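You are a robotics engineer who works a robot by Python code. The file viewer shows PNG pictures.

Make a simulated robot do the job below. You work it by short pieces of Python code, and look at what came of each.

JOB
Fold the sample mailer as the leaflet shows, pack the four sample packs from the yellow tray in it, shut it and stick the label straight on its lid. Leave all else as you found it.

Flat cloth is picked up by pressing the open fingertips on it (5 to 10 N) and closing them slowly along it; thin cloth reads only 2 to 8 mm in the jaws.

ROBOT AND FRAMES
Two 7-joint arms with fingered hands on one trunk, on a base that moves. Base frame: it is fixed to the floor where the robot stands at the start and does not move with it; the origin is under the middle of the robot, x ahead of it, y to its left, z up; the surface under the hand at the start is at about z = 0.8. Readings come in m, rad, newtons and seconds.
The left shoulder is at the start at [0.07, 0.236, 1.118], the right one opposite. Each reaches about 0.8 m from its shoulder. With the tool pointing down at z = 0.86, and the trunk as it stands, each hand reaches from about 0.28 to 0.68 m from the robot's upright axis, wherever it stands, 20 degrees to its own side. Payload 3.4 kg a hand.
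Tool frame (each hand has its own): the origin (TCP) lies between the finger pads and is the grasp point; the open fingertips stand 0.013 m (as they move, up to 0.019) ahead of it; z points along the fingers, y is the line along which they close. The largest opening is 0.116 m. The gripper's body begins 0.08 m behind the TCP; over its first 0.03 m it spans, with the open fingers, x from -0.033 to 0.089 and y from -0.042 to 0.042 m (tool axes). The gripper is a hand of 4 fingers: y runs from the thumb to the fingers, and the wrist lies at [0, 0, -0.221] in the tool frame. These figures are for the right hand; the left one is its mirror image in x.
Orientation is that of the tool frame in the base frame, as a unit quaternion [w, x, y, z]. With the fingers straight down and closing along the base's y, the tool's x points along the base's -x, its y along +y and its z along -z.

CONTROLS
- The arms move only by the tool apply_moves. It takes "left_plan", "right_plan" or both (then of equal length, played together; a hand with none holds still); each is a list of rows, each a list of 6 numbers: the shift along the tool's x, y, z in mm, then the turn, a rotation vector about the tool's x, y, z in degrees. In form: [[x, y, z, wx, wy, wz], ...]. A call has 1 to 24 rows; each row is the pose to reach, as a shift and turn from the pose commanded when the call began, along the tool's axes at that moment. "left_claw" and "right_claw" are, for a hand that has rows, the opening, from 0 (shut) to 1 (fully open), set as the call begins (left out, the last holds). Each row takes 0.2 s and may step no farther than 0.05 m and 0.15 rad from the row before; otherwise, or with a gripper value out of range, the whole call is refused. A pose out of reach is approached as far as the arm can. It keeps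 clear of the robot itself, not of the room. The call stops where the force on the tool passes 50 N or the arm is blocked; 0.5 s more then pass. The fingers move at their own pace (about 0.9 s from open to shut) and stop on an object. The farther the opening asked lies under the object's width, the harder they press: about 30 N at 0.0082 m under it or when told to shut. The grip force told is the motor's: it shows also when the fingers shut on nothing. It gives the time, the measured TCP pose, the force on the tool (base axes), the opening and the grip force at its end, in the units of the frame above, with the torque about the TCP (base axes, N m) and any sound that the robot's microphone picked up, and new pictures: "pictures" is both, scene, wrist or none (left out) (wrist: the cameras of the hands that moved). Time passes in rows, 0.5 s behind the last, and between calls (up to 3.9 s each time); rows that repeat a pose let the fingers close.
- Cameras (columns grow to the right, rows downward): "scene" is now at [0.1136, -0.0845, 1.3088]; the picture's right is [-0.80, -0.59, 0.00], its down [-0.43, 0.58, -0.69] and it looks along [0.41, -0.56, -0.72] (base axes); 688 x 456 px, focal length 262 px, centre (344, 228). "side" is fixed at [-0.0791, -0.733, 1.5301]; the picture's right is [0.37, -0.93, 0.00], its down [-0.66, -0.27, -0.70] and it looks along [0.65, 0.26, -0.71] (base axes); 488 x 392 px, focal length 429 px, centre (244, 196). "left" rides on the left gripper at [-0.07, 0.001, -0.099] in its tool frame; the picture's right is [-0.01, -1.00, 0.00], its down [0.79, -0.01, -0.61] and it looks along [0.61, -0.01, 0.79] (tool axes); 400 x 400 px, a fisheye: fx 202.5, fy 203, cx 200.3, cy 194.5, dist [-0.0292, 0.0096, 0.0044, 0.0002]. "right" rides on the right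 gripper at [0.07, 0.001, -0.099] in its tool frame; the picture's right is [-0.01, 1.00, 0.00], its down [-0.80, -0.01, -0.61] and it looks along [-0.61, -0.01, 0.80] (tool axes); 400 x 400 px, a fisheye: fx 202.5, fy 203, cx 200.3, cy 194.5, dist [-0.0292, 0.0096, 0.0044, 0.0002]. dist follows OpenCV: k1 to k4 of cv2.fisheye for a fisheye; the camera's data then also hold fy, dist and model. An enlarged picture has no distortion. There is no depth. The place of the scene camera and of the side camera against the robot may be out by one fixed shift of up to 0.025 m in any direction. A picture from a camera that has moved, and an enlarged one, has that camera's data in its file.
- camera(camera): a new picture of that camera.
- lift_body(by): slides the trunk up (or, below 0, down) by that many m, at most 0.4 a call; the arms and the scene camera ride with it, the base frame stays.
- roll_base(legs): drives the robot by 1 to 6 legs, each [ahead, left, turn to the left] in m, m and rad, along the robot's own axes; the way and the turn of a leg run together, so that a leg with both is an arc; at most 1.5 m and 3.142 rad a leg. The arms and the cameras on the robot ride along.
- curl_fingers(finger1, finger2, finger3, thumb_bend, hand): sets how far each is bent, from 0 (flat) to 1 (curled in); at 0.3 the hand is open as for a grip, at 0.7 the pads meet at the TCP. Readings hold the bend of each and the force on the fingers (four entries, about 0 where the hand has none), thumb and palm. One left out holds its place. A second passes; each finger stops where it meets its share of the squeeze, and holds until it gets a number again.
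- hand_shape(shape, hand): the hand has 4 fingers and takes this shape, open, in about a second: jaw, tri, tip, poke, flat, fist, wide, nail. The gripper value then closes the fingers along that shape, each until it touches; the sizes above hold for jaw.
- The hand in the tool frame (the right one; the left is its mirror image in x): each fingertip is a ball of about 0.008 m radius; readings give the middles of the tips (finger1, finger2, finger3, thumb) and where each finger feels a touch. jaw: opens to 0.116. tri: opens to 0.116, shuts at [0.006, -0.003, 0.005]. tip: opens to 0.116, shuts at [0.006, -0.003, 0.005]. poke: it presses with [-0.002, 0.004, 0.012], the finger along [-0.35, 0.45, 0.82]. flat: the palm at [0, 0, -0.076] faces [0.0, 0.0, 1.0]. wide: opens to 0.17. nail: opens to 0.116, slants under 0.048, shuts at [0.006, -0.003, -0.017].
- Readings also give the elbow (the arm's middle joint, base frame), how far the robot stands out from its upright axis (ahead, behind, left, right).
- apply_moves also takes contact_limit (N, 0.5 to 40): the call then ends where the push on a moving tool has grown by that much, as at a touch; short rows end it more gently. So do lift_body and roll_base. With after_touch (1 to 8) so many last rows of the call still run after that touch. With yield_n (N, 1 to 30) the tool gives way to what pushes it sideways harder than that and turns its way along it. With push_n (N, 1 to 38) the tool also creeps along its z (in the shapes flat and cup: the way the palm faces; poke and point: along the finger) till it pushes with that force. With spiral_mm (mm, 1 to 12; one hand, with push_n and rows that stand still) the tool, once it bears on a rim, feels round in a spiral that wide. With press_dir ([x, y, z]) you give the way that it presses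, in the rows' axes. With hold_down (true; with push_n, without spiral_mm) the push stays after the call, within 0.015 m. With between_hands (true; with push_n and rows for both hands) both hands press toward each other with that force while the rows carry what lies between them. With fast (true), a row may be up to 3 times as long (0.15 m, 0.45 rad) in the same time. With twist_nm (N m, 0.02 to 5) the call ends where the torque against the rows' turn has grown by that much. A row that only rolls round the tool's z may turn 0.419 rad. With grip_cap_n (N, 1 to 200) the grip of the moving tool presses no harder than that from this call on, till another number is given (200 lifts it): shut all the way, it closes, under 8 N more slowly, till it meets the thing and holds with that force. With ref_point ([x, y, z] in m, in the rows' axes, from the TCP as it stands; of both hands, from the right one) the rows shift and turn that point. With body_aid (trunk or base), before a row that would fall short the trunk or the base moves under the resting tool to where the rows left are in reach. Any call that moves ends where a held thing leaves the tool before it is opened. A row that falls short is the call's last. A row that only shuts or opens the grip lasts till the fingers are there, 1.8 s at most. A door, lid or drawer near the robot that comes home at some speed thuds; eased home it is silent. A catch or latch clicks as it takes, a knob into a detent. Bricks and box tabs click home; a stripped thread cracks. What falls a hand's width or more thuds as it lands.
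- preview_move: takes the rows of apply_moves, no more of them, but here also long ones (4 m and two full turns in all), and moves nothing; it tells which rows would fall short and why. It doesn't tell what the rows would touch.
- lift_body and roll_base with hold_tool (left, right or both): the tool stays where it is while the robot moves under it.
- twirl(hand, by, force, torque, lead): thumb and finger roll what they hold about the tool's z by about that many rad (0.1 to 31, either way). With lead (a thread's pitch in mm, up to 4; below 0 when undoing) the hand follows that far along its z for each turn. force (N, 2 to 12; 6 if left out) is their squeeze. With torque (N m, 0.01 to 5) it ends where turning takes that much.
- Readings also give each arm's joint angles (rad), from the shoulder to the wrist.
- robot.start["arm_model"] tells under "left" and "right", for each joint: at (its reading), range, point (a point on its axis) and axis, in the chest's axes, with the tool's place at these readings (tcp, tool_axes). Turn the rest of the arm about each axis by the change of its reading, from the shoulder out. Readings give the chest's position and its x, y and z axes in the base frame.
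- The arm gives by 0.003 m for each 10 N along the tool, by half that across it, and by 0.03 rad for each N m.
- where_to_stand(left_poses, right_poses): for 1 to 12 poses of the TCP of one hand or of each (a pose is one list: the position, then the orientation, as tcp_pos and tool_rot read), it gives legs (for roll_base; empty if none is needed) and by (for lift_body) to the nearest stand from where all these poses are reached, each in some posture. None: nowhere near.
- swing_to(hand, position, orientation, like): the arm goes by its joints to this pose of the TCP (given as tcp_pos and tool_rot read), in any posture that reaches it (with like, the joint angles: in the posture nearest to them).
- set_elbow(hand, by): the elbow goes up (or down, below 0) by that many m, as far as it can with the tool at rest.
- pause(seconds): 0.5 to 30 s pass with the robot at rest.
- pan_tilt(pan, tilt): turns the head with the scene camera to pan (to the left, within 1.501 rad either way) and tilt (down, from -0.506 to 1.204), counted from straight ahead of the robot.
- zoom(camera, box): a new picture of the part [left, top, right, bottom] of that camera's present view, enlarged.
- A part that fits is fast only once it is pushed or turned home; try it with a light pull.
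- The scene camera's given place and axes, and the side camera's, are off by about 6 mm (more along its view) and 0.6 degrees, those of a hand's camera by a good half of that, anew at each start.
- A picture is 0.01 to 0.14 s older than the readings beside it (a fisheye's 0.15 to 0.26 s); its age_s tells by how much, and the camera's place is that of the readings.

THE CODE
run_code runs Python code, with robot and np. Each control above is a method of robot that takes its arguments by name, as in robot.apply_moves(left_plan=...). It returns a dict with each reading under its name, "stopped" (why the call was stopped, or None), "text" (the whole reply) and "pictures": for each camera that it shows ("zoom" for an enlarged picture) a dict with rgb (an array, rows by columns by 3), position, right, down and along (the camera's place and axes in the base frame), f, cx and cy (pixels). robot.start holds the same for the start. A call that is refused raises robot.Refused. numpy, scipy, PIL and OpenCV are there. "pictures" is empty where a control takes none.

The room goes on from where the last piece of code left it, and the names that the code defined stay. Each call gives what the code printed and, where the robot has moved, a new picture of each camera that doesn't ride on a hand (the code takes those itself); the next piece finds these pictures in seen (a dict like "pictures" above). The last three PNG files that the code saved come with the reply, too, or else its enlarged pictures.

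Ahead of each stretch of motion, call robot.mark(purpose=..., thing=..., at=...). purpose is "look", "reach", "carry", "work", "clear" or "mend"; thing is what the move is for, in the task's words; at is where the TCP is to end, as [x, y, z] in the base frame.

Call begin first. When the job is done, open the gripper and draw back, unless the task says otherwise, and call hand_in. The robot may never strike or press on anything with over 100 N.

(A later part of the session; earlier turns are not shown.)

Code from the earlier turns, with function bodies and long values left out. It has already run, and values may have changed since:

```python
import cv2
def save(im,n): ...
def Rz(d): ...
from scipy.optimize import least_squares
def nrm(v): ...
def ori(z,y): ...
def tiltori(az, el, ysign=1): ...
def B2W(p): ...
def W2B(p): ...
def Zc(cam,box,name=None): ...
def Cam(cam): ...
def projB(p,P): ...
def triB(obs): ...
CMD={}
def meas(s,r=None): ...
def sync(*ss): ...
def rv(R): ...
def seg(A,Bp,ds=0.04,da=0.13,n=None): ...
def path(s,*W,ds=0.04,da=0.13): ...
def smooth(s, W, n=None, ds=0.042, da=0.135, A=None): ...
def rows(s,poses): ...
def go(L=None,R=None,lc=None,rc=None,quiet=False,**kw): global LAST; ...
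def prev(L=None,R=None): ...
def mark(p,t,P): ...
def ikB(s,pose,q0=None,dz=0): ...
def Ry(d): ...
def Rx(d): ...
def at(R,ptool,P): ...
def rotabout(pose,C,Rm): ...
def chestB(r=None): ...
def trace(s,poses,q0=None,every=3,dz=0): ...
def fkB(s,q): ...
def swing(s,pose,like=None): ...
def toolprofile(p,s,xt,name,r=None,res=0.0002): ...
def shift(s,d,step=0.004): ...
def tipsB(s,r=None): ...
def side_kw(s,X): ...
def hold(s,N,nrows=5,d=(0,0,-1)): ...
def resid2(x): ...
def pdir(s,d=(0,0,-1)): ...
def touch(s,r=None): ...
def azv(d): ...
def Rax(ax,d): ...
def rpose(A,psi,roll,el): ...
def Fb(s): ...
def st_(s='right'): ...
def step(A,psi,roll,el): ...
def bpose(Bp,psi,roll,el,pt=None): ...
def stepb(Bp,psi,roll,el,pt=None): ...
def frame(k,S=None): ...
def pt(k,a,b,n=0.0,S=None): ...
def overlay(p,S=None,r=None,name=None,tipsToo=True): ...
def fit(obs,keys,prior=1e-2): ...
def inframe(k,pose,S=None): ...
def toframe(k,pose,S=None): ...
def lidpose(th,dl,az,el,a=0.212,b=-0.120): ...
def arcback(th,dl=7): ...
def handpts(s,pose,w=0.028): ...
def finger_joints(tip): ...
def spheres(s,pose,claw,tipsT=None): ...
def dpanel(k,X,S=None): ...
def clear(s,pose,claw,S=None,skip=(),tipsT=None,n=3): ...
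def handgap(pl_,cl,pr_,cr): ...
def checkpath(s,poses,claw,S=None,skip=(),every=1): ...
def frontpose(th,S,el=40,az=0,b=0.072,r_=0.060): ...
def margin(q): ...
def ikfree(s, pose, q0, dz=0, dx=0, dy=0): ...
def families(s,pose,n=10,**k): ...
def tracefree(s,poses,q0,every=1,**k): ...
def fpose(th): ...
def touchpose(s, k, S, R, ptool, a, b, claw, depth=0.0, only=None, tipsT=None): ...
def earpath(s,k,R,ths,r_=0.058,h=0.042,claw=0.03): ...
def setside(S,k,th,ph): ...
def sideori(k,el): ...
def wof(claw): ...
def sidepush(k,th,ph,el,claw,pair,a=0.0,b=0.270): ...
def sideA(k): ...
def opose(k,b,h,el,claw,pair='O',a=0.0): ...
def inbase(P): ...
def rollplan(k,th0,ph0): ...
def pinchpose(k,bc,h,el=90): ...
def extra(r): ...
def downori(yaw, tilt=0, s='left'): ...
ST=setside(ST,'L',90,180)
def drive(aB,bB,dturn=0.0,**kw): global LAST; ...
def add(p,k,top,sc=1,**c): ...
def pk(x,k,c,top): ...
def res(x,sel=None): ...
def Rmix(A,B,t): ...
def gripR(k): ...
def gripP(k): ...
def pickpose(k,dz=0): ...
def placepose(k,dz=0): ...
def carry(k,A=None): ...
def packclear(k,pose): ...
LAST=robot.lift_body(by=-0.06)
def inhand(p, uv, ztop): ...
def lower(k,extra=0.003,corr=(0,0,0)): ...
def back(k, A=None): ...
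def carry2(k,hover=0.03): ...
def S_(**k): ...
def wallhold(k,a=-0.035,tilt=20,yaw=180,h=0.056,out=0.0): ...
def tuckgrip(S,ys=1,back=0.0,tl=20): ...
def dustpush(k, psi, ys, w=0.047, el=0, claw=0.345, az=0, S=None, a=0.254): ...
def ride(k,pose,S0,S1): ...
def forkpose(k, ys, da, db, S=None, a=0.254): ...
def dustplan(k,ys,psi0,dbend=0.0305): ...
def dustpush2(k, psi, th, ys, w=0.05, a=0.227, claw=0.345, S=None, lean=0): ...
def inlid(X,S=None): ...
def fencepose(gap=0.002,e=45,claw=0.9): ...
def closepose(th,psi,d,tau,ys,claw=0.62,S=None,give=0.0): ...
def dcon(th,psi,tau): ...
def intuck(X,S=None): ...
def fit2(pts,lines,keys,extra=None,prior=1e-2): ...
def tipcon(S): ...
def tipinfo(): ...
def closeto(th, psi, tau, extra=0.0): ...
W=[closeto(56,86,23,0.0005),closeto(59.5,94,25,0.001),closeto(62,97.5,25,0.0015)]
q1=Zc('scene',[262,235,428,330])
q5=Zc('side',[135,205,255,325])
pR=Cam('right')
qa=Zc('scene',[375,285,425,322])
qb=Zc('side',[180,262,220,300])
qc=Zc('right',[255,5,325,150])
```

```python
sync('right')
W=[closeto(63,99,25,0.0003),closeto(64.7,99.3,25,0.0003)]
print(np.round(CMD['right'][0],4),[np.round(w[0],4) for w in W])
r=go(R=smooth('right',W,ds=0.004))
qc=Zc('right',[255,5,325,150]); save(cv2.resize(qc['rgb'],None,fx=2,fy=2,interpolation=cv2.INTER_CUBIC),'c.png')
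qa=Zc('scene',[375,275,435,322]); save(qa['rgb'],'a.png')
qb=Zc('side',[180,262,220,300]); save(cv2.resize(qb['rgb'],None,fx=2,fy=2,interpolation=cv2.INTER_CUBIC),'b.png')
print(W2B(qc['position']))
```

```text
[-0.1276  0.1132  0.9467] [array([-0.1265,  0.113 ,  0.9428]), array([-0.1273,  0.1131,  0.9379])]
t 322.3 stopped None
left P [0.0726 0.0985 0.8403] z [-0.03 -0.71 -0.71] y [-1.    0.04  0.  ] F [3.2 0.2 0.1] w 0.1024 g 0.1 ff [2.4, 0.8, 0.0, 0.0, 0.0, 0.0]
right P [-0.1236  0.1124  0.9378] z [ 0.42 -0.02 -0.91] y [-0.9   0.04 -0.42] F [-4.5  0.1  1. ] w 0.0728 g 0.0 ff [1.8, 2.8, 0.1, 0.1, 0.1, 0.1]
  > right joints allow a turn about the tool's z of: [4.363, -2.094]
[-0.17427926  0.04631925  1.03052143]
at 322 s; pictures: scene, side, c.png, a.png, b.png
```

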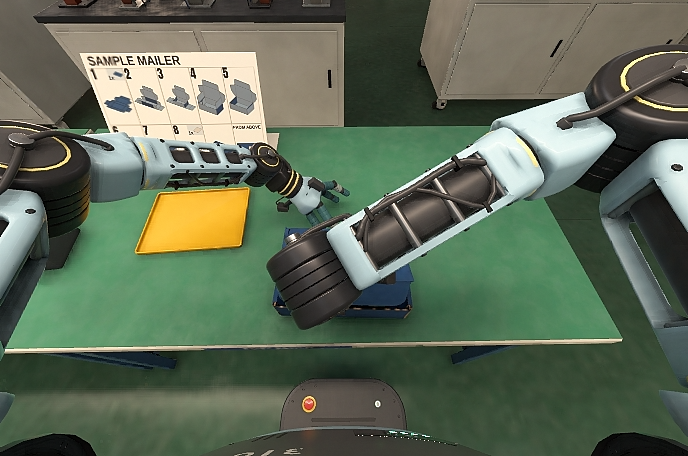

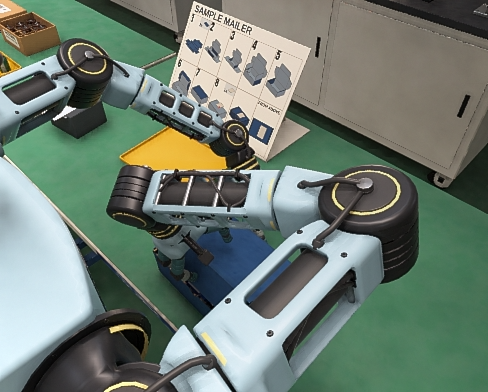

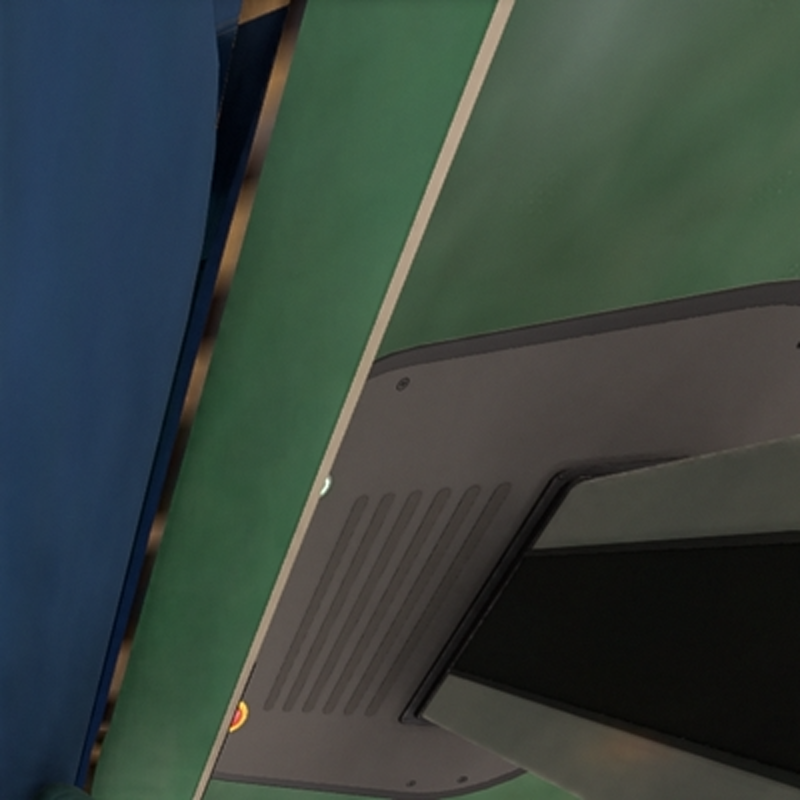

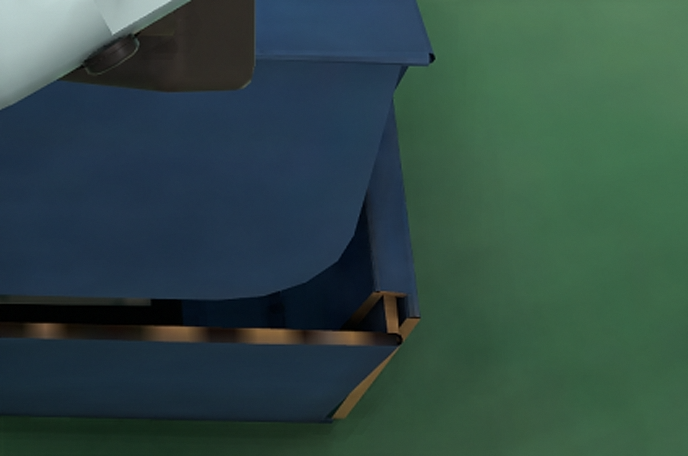

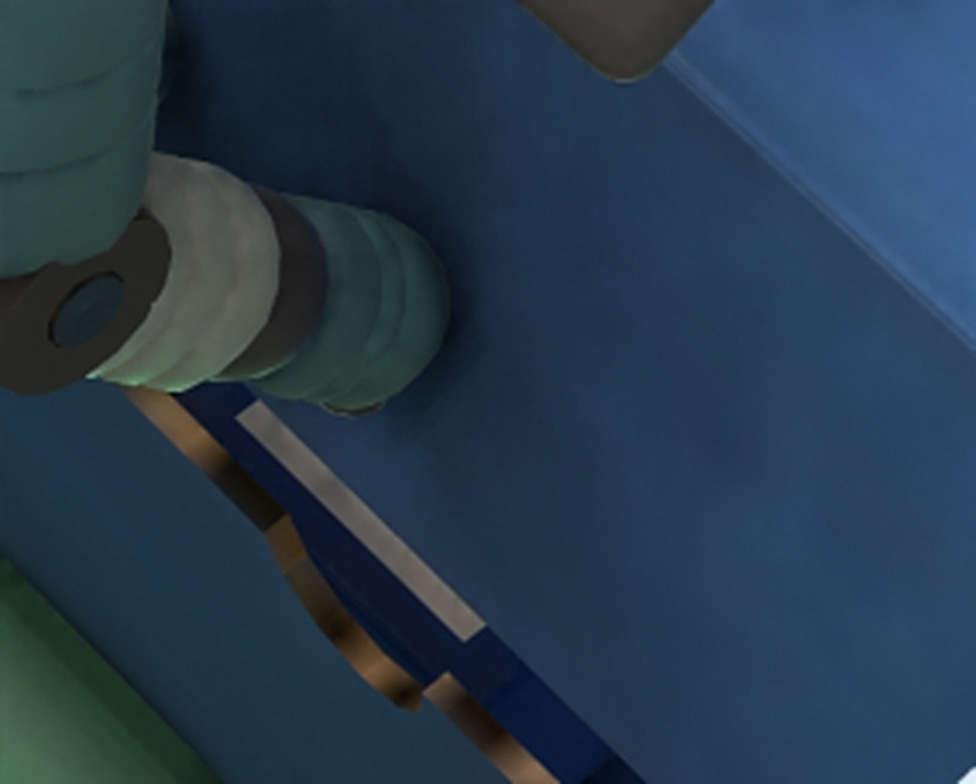

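```python
ST.update(lid=64.3,tuck=101); tipinfo()
sync('right')
W=[closeto(67.5,100.3,25),closeto(71,98.0,24)]
print(np.round(CMD['right'][0],4),[np.round(w[0],4) for w in W],[clear('right',w,0.62,S_(lid=t_,tuck=p_),n=3) for w,(t_,p_) in zip(W,((67.5,100.3),(71,98)))])
mark('work','push the tuck flap in',W[-1][0])
r=go(R=smooth('right',W,ds=0.004),contact_limit=5)
qc=Zc('right',[255,5,325,150]); save(cv2.resize(qc['rgb'],None,fx=2,fy=2,interpolation=cv2.INTER_CUBIC),'c.png')
q1=Zc('scene',[262,235,428,330]); save(q1['rgb'],'a.png')
q5=Zc('side',[135,205,255,325]); save(cv2.resize(q5['rgb'],None,fx=2,fy=2,interpolation=cv2.INTER_CUBIC),'b.png')
```

```text
tuck tip [-0.0839 -0.      0.8817] wall top inner [-0.0891  0.      0.8784] tips in tuck [[0.3714, 0.0003, -0.0089], [0.3723, 0.0377, -0.0084]] back tips in lid [[0.2742, 0.0377, -0.0267], [0.2727, 0.0002, -0.0258]]
[-0.1236  0.1124  0.9378] [array([-0.1255,  0.1125,  0.9289]), array([-0.1278,  0.1126,  0.9187])] [[(-2.1, 'tuck', 'tip1'), (13.3, 'lid', 'tip2'), (17.7, 'front', 'tip0')], [(-2.1, 'tuck', 'tip1'), (7.9, 'front', 'tip0'), (8.7, 'lid', 'tip2')]]
t 324.0 stopped None
left P [0.0729 0.0985 0.8402] z [-0.03 -0.71 -0.71] y [-1.    0.04  0.  ] F [ 4.2 -0.5  0. ] w 0.1031 g 0.1 ff [3.1, 0.4, 0.0, 0.0, 0.0, 0.0]
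right P [-0.1293  0.1126  0.9183] z [ 0.41 -0.02 -0.91] y [-0.91  0.04 -0.41] F [-2.3  1.   1.6] w 0.0723 g 0.0 ff [1.5, 1.4, 0.1, 0.0, 0.0, 0.0]
  > right joints allow a turn about the tool's z of: [4.363, -2.094]
at 324 s; pictures: scene, side, c.png, a.png, b.png
```

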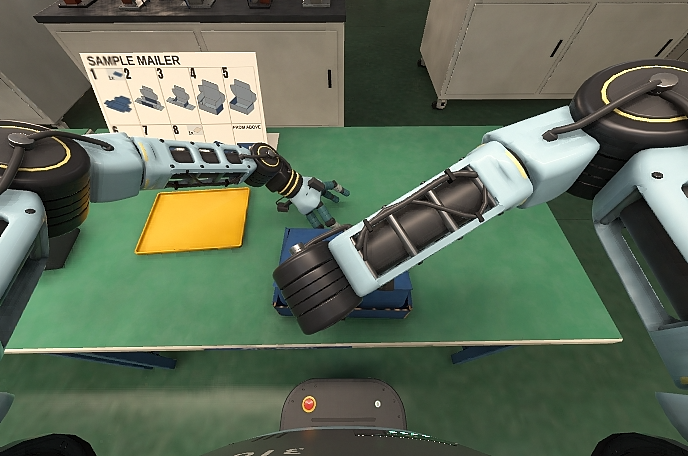

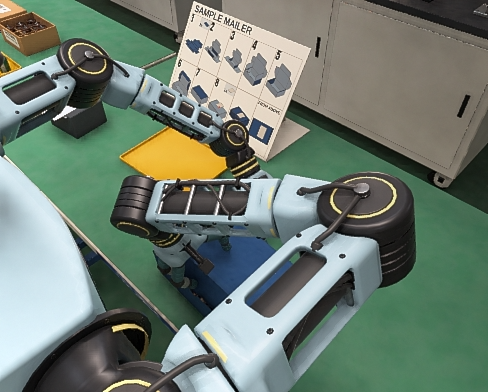

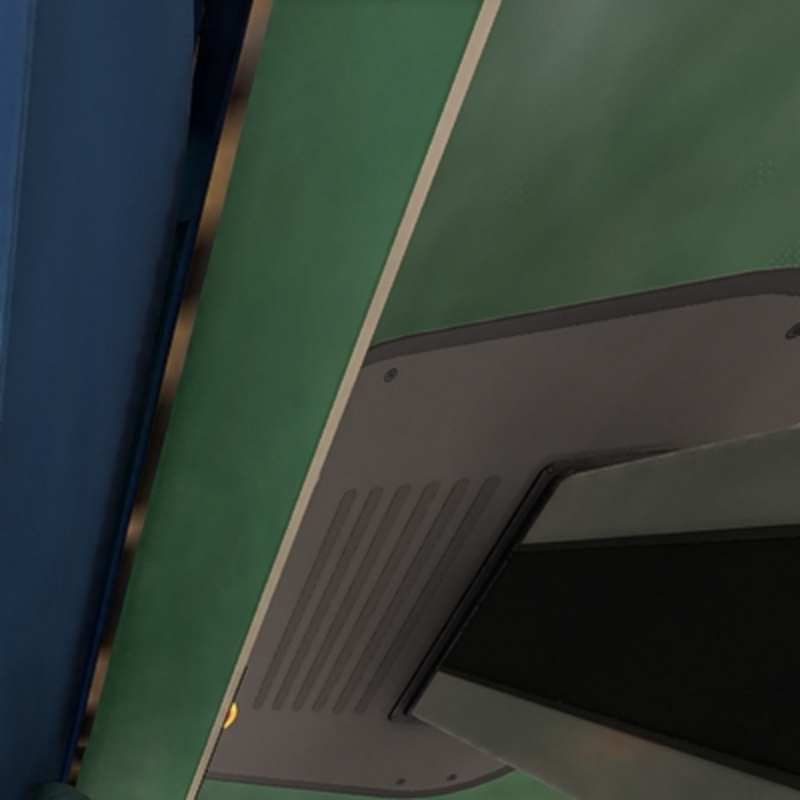

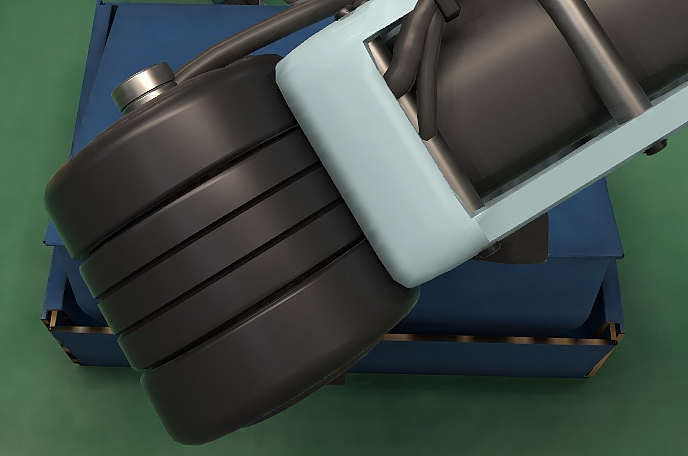

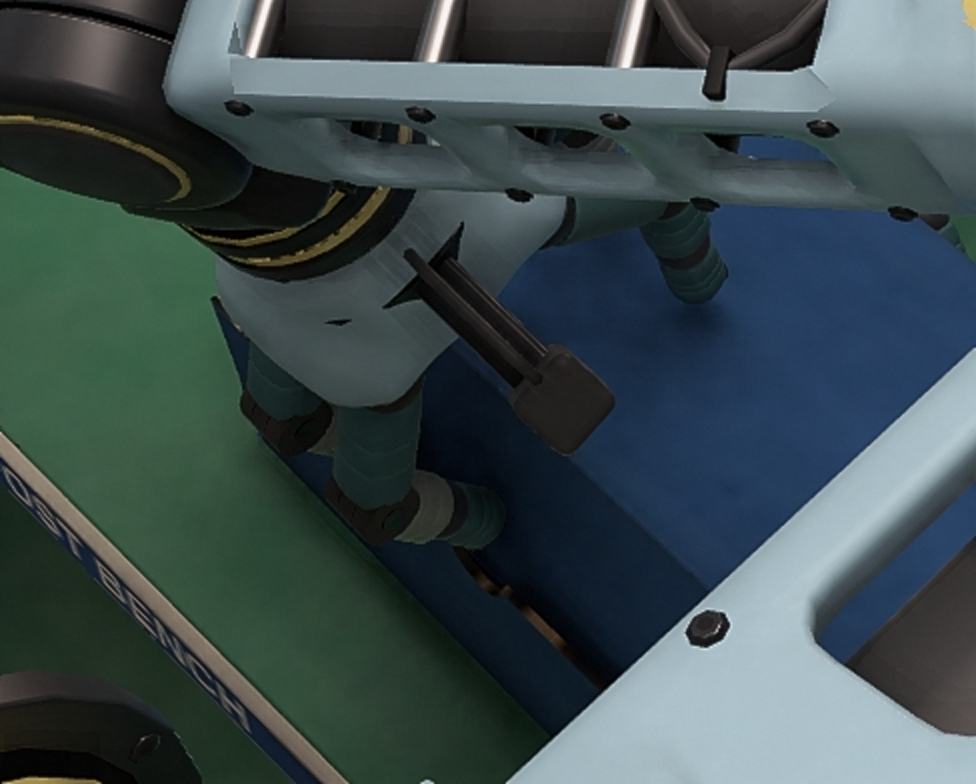

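```python
ST.update(lid=71,tuck=97)
fit2([(q1,'lid',0.33,-0.118,-0.001,623,257),(q1,'lid',0.33,0.118,-0.001,44,243),(q1,'front',-0.162,-0.126,0,616,343),(q1,'front',-0.162,0.126,0,42,320)],
     [(q5,'lid',0.33,-0.001,600/2,483/2),(q5,'lid',0.33,-0.001,700/2,577/2),(q5,'front',-0.162,0,560/2,643/2),(q1,'front',-0.0845,-0.001,540,375),(q1,'front',-0.0845,-0.001,110,364)],['a','b','yaw','lid','tuck','front'],tipcon)
tipinfo()
ub=inlid(tipsB('right')[2:].mean(0)); print(ub)
def lidpress(th,tau,a_,n=-0.0088):
    Y=Rz(ST['yaw']); t=np.radians(tau); R1=ori(Y@[np.sin(t),0,-np.cos(t)],Y@[-np.cos(t),0,-np.sin(t)])
    return at(R1,[0,-wof(0.62),0.005],pt('lid',a_,ub[1],n,S_(lid=th)))
def tuckfor(th):
    ps=np.linspace(80,105,101); Rf,tf=frame('front',ST)
    return float(ps[np.argmin([abs(((pt('tuck',0.404,0,-0.001,S_(lid=th,tuck=p_))-tf)@Rf)[2]-0.001) for p_ in ps])])
LK=[(72,17,0.0015),(75,10,0.004),(79,4,0.006),(84,0,0.007),(88.5,-2,0.007)]
LP=[lidpress(t_,u_,ub[0]+d_) for t_,u_,d_ in LK]
for (t_,u_,d_),w in zip(LK,LP): print(t_,tuckfor(t_),np.round(w[0],4),clear('right',w,0.62,S_(lid=t_,tuck=tuckfor(t_)),n=3),handgap(CMD['left'],0.9,w,0.62))
tracefree('right',LP,LAST['right_joint angles'])
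```

```text
{'a': -0.0798, 'b': 0.0913, 'yaw': -2.7, 'lid': 71.8, 'tuck': 97.1, 'front': 86.1} res mm [-2.1  0.5  0.4 -1.  -1.1 -0.3  2.8  2.1 -0.2  0.1 -1.2  1.3 -0.3  0.1
 -0.1]
tuck tip [-0.0875  0.      0.8606] wall top inner [-0.0887 -0.      0.8784] tips in tuck [[0.3685, -0.0003, -0.0085], [0.3691, 0.038, -0.0091]] back tips in lid [[0.2692, 0.0375, -0.0197], [0.2677, 0.0, -0.0183]]
[ 0.26845454  0.01874923 -0.01896639]
72 97.0 [-0.1349  0.1126  0.9142] [(-0.7, 'lid', 'tip2'), (7.5, 'tuck', 'tip0'), (9.1, 'front', 'tip0')] (97.3, 'pip1', 'tip2')
75 96.5 [-0.14    0.1129  0.9151] [(-0.7, 'lid', 'tip2'), (15.7, 'tuck', 'tip1'), (17.5, 'front', 'tip1')] (99.9, 'pip1', 'tip2')
79 95.0 [-0.1443  0.1131  0.9129] [(-0.7, 'lid', 'tip2'), (21.0, 'tuck', 'tip1'), (22.5, 'front', 'tip1')] (102.0, 'pip1', 'tip2')
84 92.5 [-0.1472  0.1132  0.9068] [(-0.7, 'lid', 'tip3'), (22.3, 'front', 'tip1'), (23.4, 'tuck', 'tip1')] (103.1, 'pip1', 'tip2')
88.5 89.25 [-0.1482  0.1133  0.8997] [(-0.7, 'lid', 'tip2'), (19.7, 'front', 'tip0'), (25.2, 'tuck', 'tip0')] (100.9, 'pip1', 'mid2')
    0 [ 1.7   0.18 -1.85  2.15  1.27 -1.41 -1.09] 0.0 0.36 [-0.12 -0.17  1.21]
    1 [ 1.67  0.22 -1.81  2.11  1.38 -1.39 -1.19] 0.0 0.41 [-0.12 -0.18  1.21]
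    2 [ 1.64  0.24 -1.78  2.06  1.47 -1.38 -1.28] 0.0 0.46 [-0.12 -0.18  1.2 ]
    3 [ 1.61  0.25 -1.78  2.02  1.52 -1.37 -1.34] 0.0 0.49 [-0.12 -0.18  1.19]
    4 [ 1.59  0.25 -1.78  1.99  1.53 -1.37 -1.37] 0.0 0.52 [-0.12 -0.18  1.18]
at 324 s; pictures: none, as the robot has not moved
```

```python
sync('right')
for tau in np.arange(22,10,-0.5):
    w0=closeto(72.3,97,tau); u_=inlid(w0[0]+w0[1]@[0,-wof(0.62),0.005],S_(lid=72.3))
    if u_[2]>-0.0092: break
print(tau,u_)
LK=[(74,10,0.002),(78,4,0.004),(83,0,0.005),(87.5,-2,0.005)]
LP=[w0]+[lidpress(t_,v_,u_[0]+d_) for t_,v_,d_ in LK]
mark('work','press the lid shut',LP[-1][0])
r=go(R=smooth('right',LP,ds=0.006,da=0.06),contact_limit=12)
print(r.get('right_touch'))
q1=Zc('scene',[262,215,428,330]); save(q1['rgb'],'a.png')
q5=Zc('side',[135,185,275,345]); save(cv2.resize(q5['rgb'],None,fx=2,fy=2,interpolation=cv2.INTER_CUBIC),'b.png')
pR=Cam('right'); save(cv2.resize(pR['rgb'],None,fx=2,fy=2),'c.png')
```

```text
15.5 [ 0.26079208  0.01904616 -0.00896684]
t 326.4 stopped None
left P [0.072  0.0984 0.8398] z [-0.03 -0.71 -0.71] y [-1.    0.04  0.  ] F [ 0.7 -0.8 -0.4] w 0.1026 g 0.0 ff [0.0, 0.0, 0.0, 0.0, 0.0, 0.0]
right P [-0.1362  0.1143  0.902 ] z [-0.02 -0.   -1.  ] y [-1.    0.05  0.02] F [ 1.8 -0.1  3.5] w 0.0704 g 0.0 ff [0.0, 0.1, 2.1, 0.0, 0.8, 0.1]
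  > right joints allow a turn about the tool's z of: [4.363, -1.571]
[None, None, [-0.0196, -0.0488, 0.0131], [0.021, -0.047, 0.0127]]
at 326 s; pictures: scene, side, a.png, b.png, c.png
```

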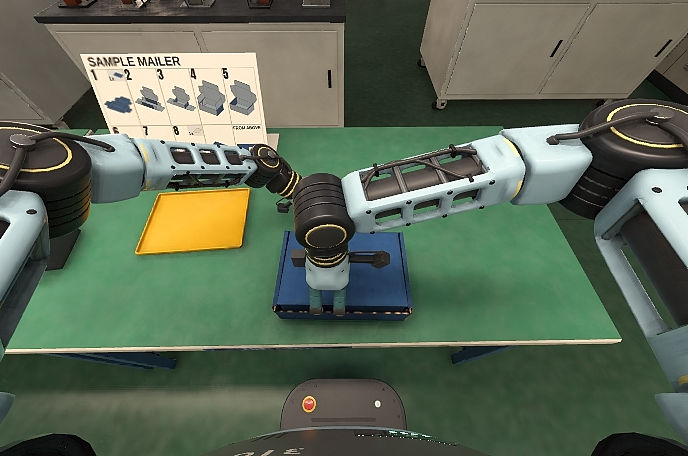

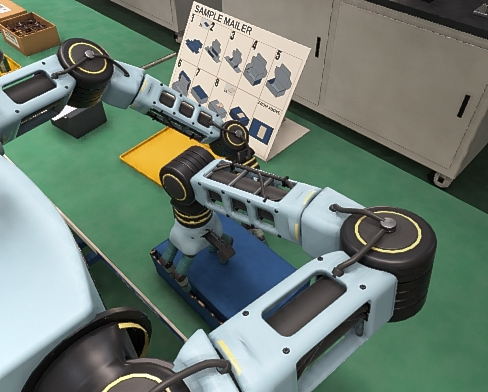

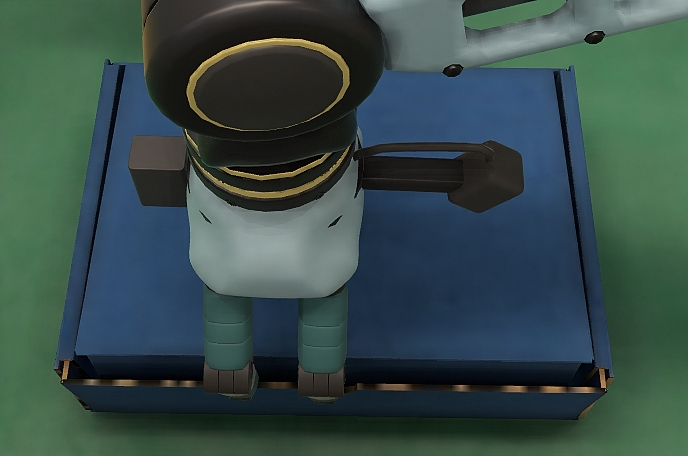

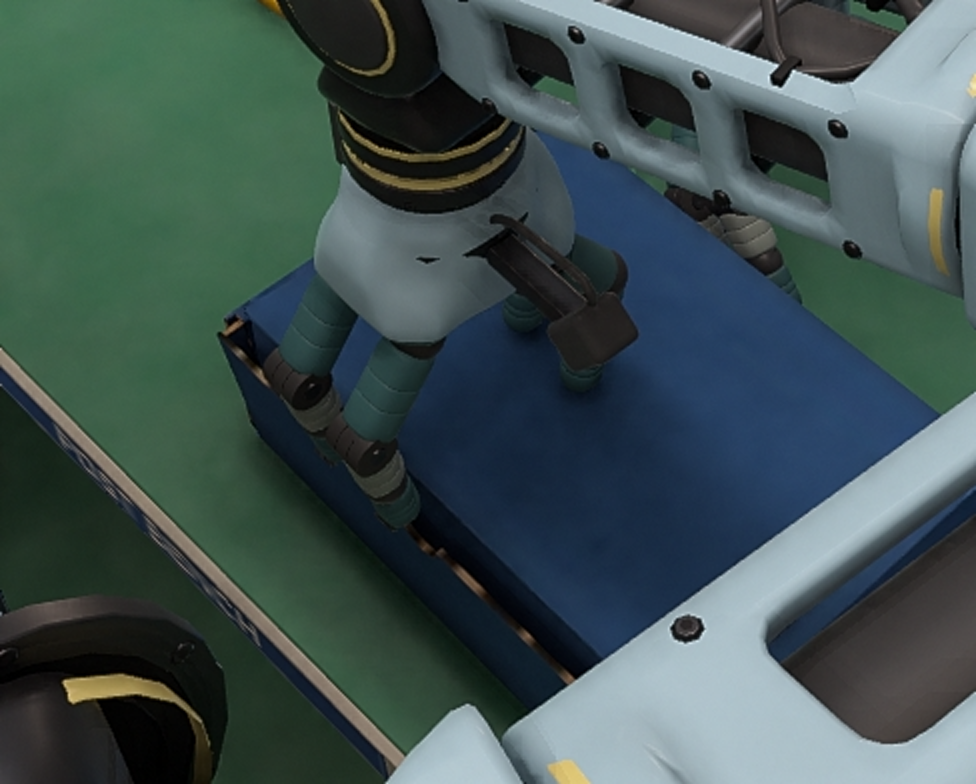

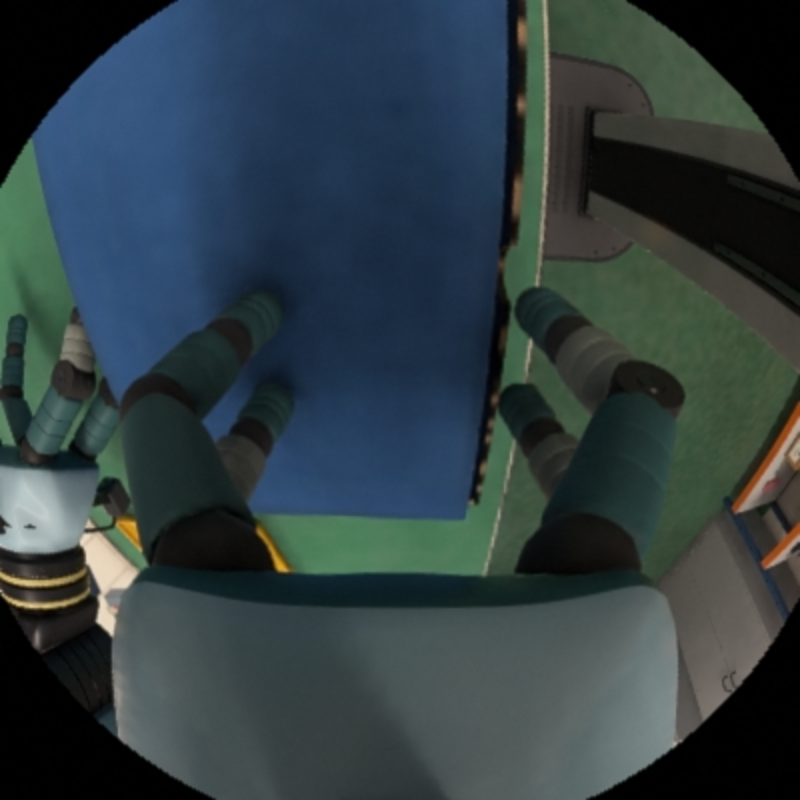

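```python
sync('right')
r=go(R=shift('right',[0.0005,0,-0.014],0.0025),contact_limit=8)
print(r.get('right_touch'),tipsB('right'))
q1=Zc('scene',[262,215,428,330]); save(q1['rgb'],'a.png')
q5=Zc('side',[135,185,275,345]); save(cv2.resize(q5['rgb'],None,fx=2,fy=2,interpolation=cv2.INTER_CUBIC),'b.png')
```

```text
t 328.4 stopped stopped in row 6 (right hand): the force on the tool changed by as much as was asked; the commanded pose now lies on the row's line, as far along as the tool got
left P [0.072  0.0985 0.8399] z [-0.03 -0.71 -0.71] y [-1.    0.04  0.  ] F [-1.5  0.7 -0.3] w 0.1026 g 0.0 ff [0.1, 0.0, 0.1, 0.0, 0.1, 0.0]
right P [-0.1369  0.1128  0.8931] z [-0.02 -0.   -1.  ] y [-1.    0.05  0.02] F [ 0.6 -0.2  5.5] w 0.0724 g 0.1 ff [0.1, 0.1, 2.0, 0.0, 2.8, 0.1]
  > right joints allow a turn about the tool's z of: [4.363, -1.571]
  > stopped in row 6 (right hand): the force on the tool changed by as much as was asked; the commanded pose now lies on the row's line, as far along as the tool got
[None, None, [-0.0189, -0.0472, 0.0137], [0.0204, -0.0492, 0.0134]] [[-0.18181159  0.09623505  0.88940648]
 [-0.17932414  0.13435884  0.88853509]
 [-0.09302115  0.13037621  0.88741199]
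 [-0.09317311  0.09304261  0.8880362 ]]
at 328 s; pictures: scene, side, a.png, b.png
```

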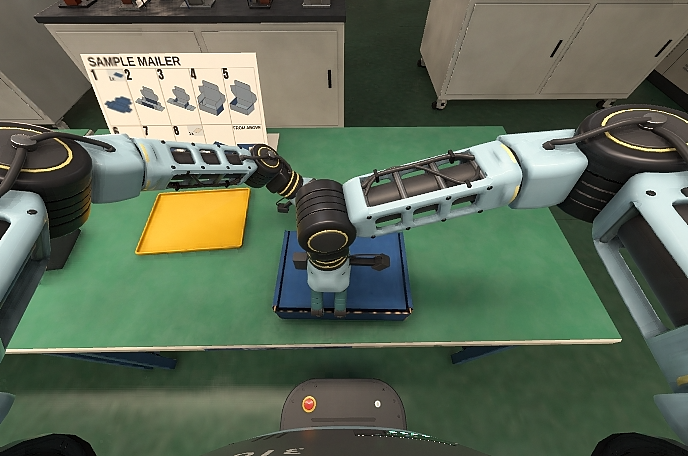

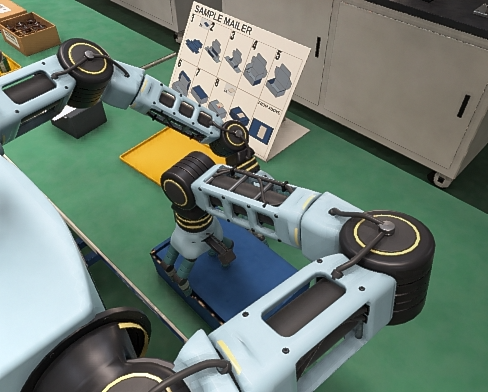

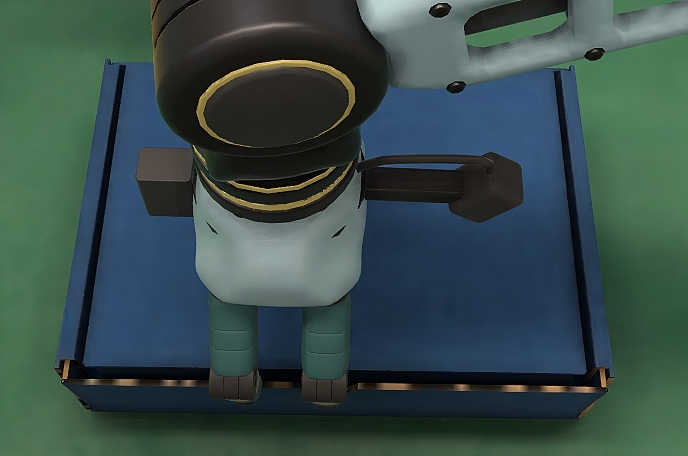

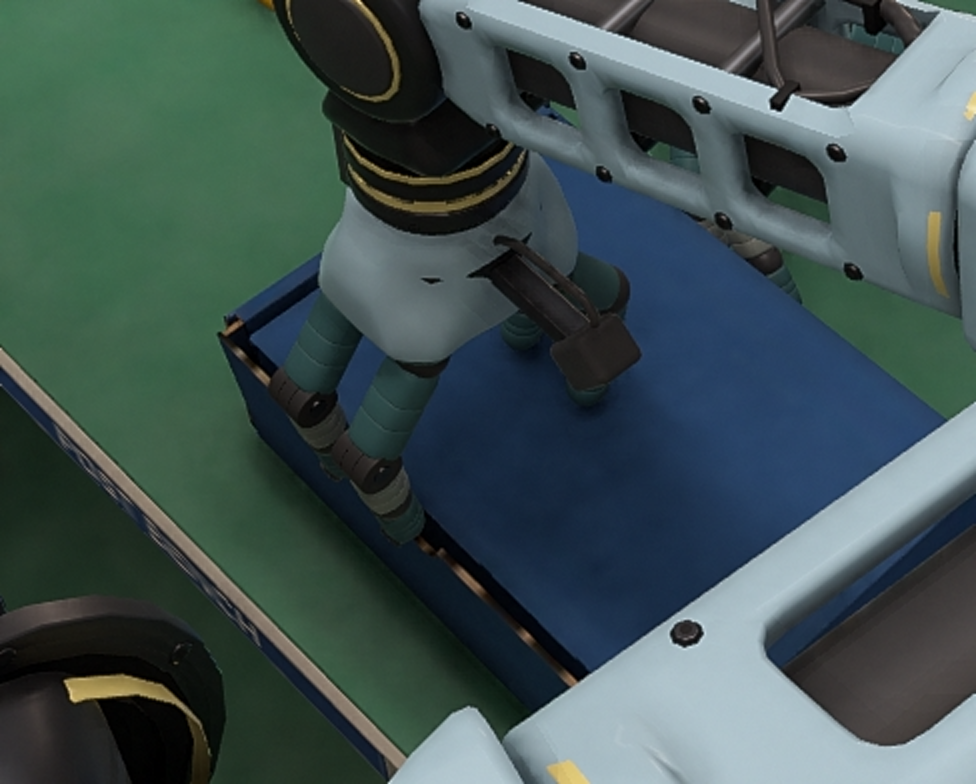

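```python
ST.update(lid=91.5,tuck=87)
sync(); PR,RR=CMD['right']; PL,RL=CMD['left']
pr=smooth('right',[(PR+[0,0,0.03],RR),(np.array([-0.13,0.06,0.96]),RR),(np.array([-0.11,-0.05,0.975]),Rz(0)@RR),(np.array([-0.10,-0.16,0.97]),RR)],n=16)
RN=tiltori(0,62,1); print(np.round(RN,2),np.round(RL,2))
pl=smooth('left',[(PL+[0.012,0.02,0.025],RL),(np.array([0.075,0.2,0.935]),Rmix(RL,RN,0.25)),(np.array([0.0,0.36,0.97]),Rmix(RL,RN,0.65)),(np.array([-0.07,0.49,0.965]),RN)],n=16)
print(sorted([(clear('left',p_,0.9,n=1)[0],i) for i,p_ in enumerate(pl)])[:3],sorted([(clear('right',p_,0.62,n=1)[0],i) for i,p_ in enumerate(pr)])[:3],min(handgap(a_,0.9,b_,0.62) for a_,b_ in zip(pl,pr)))
tracefree('left',pl,LAST['left_joint angles'],every=5); tracefree('right',pr,LAST['right_joint angles'],every=5)
rr=prev(L=pl,R=pr)
```

```text
[[ 0.   -0.88  0.47]
 [-1.    0.    0.  ]
 [-0.   -0.47 -0.88]] [[-0.03 -1.   -0.03]
 [-0.71  0.04 -0.71]
 [ 0.71  0.   -0.71]]
[((4.9, 'back', 'tip0'), 2), ((6.9, 'back', 'tip0'), 1), ((7.7, 'back', 'tip0'), 0)] [((20.1, 'lid', 'tip2'), 0), ((36.0, 'lid', 'tip2'), 1), ((49.7, 'lid', 'tip2'), 2)] (95.1, 'pip1', 'pip2')
    0 [ 1.47  0.48 -1.97  1.19 -0.6   0.79  0.14] 0.0 0.59 [-0.13  0.43  1.15]
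    5 [ 1.72  0.9  -1.92  1.69 -1.15  0.88  0.58] 0.0 0.65 [-0.19  0.53  1.2 ]
    10 [ 1.9   1.42 -1.97  2.13 -1.56  1.07  0.7 ] 0.0 0.38 [-0.32  0.6   1.2 ]
    15 [ 1.81  1.97 -1.86  2.39 -1.91  1.15  0.49] 0.001 0.12 [-0.46  0.6   1.16]
    0 [ 1.59  0.26 -1.75  1.97  1.54 -1.4  -1.4 ] 0.0 0.54 [-0.12 -0.19  1.19]
    5 [ 1.78  0.55 -1.76  2.16  1.7  -1.41 -1.53] 0.0 0.36 [-0.15 -0.26  1.23]
    10 [ 1.92  0.91 -1.89  2.26  1.73 -1.41 -1.81] 0.0 0.26 [-0.21 -0.34  1.24]
    15 [ 1.98  1.25 -1.99  2.26  1.67 -1.48 -2.13] 0.0 0.25 [-0.29 -0.39  1.22]
every row is in reach
left fingertips at the last pose, as now bent (base frame): [[0.469, -0.124, 0.933], [0.456, -0.16, 0.932], [0.554, -0.2, 0.989], [0.568, -0.164, 0.99]]
right fingertips at the last pose, as now bent (base frame): [[0.193, -0.75, 0.965], [0.21, -0.716, 0.965], [0.288, -0.752, 0.962], [0.273, -0.786, 0.962]]
at 328 s; pictures: scene, side
```

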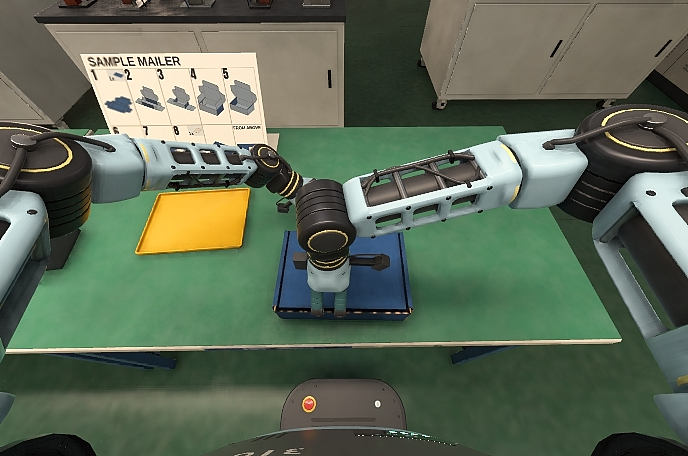

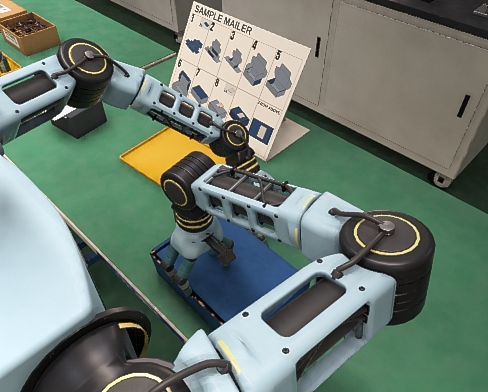

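```python
CMD['right']=(PR-[0,0,0.001],RR)
pr=smooth('right',[(PR+[0,0,0.03],RR),(np.array([-0.13,0.06,0.96]),RR),(np.array([-0.11,-0.05,0.975]),RR),(np.array([-0.09,-0.15,0.97]),RR)],n=14)
pl=smooth('left',[(PL+[0.018,0.02,0.025],RL),(np.array([0.092,0.2,0.935]),Rmix(RL,RN,0.25)),(np.array([0.06,0.36,0.97]),Rmix(RL,RN,0.65)),(np.array([0.02,0.49,0.965]),RN)],n=14)
print(sorted([(clear('left',p_,0.9,n=1)[0],i) for i,p_ in enumerate(pl)])[:3])
mark('clear','draw back from the shut mailer',pr[-1][0])
r=go(L=pl,R=pr)
q1=Zc('scene',[262,215,428,330]); save(q1['rgb'],'a.png')
q5=Zc('side',[135,185,335,375]); save(cv2.resize(q5['rgb'],None,fx=2,fy=2,interpolation=cv2.INTER_CUBIC),'b.png')
q6=Zc('side',[25,75,125,150]); save(cv2.resize(q6['rgb'],None,fx=2,fy=2,interpolation=cv2.INTER_CUBIC),'c.png')
```

```text
[((13.4, 'back', 'tip0'), 0), ((14.4, 'back', 'tip0'), 1), ((15.6, 'back', 'tip0'), 2)]
t 331.9 stopped None
left P [0.0206 0.4894 0.9643] z [ 0.47 -0.   -0.88] y [-0.88 -0.   -0.47] F [-0.6  0.2  0. ] w 0.1026 g 0.1 ff [0.0, 0.0, 0.1, 0.0, 0.0, 0.0]
right P [-0.0885 -0.1494  0.9704] z [-0.03 -0.   -1.  ] y [-1.    0.05  0.03] F [0.2 0.6 0.6] w 0.0715 g 0.0 ff [0.1, 0.1, 0.0, 0.0, 0.1, 0.0]
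  > left joints allow a turn about the tool's z of: [3.491, -2.443]
  > right joints allow a turn about the tool's z of: [5.061, -0.873]
at 332 s; pictures: scene, side, a.png, b.png, c.png
```

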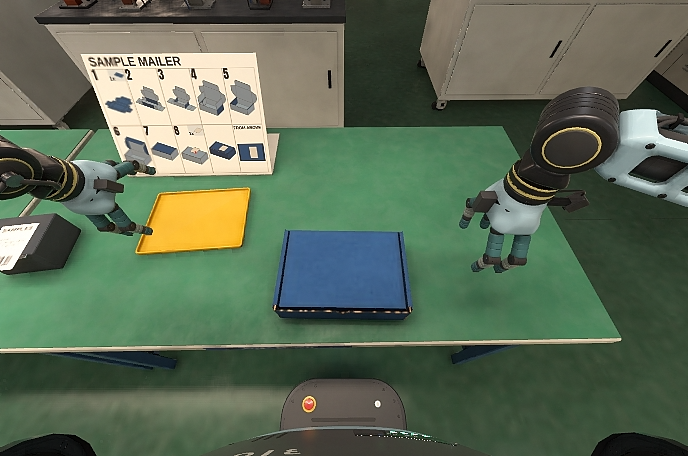

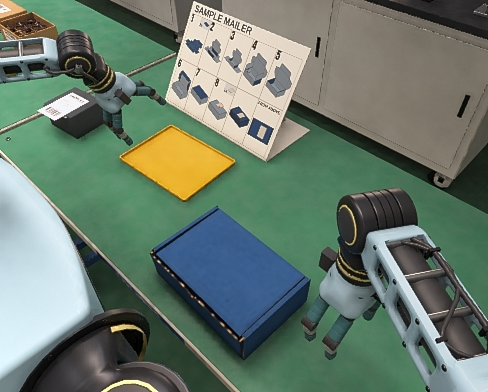

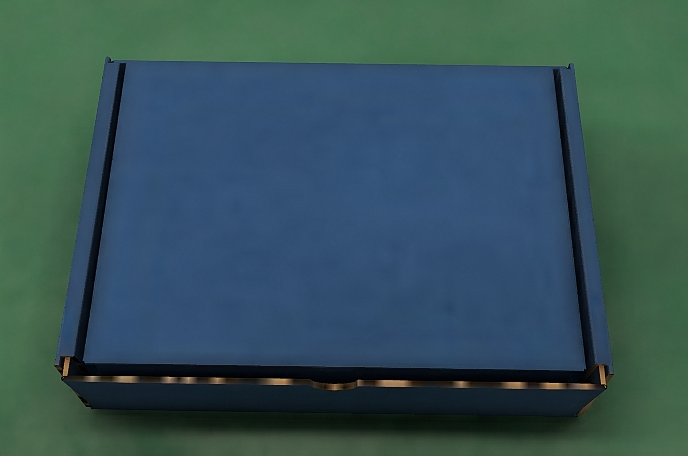

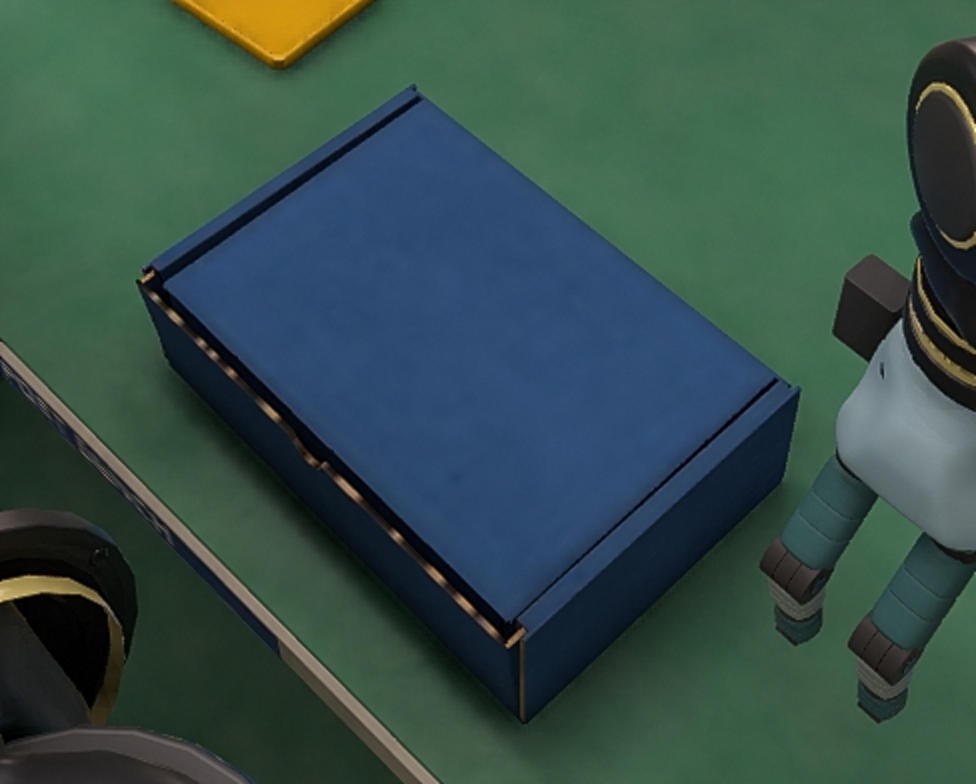

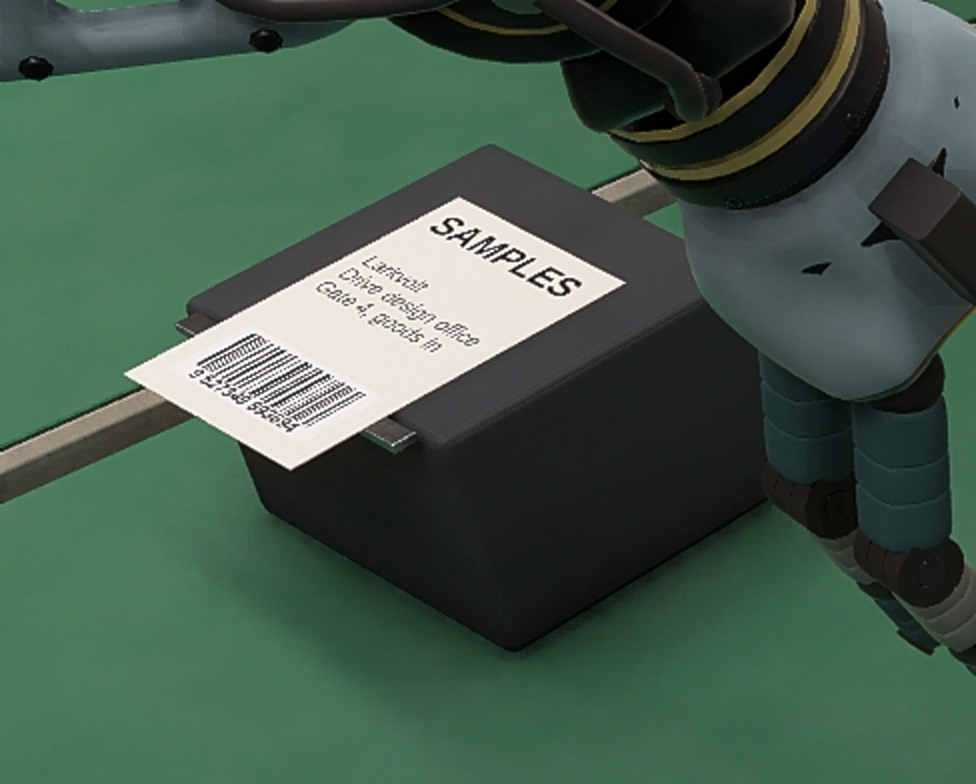

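```python
q7=Zc('scene',[0,205,90,285]); save(q7['rgb'],'a.png')
q8=Zc('side',[200,85,285,155]); save(cv2.resize(q8['rgb'],None,fx=2,fy=2,interpolation=cv2.INTER_CUBIC),'b.png')
q9=Zc('scene',[175,120,275,175]); save(q9['rgb'],'c.png')
```

```text
at 332 s; pictures: a.png, b.png, c.png
```

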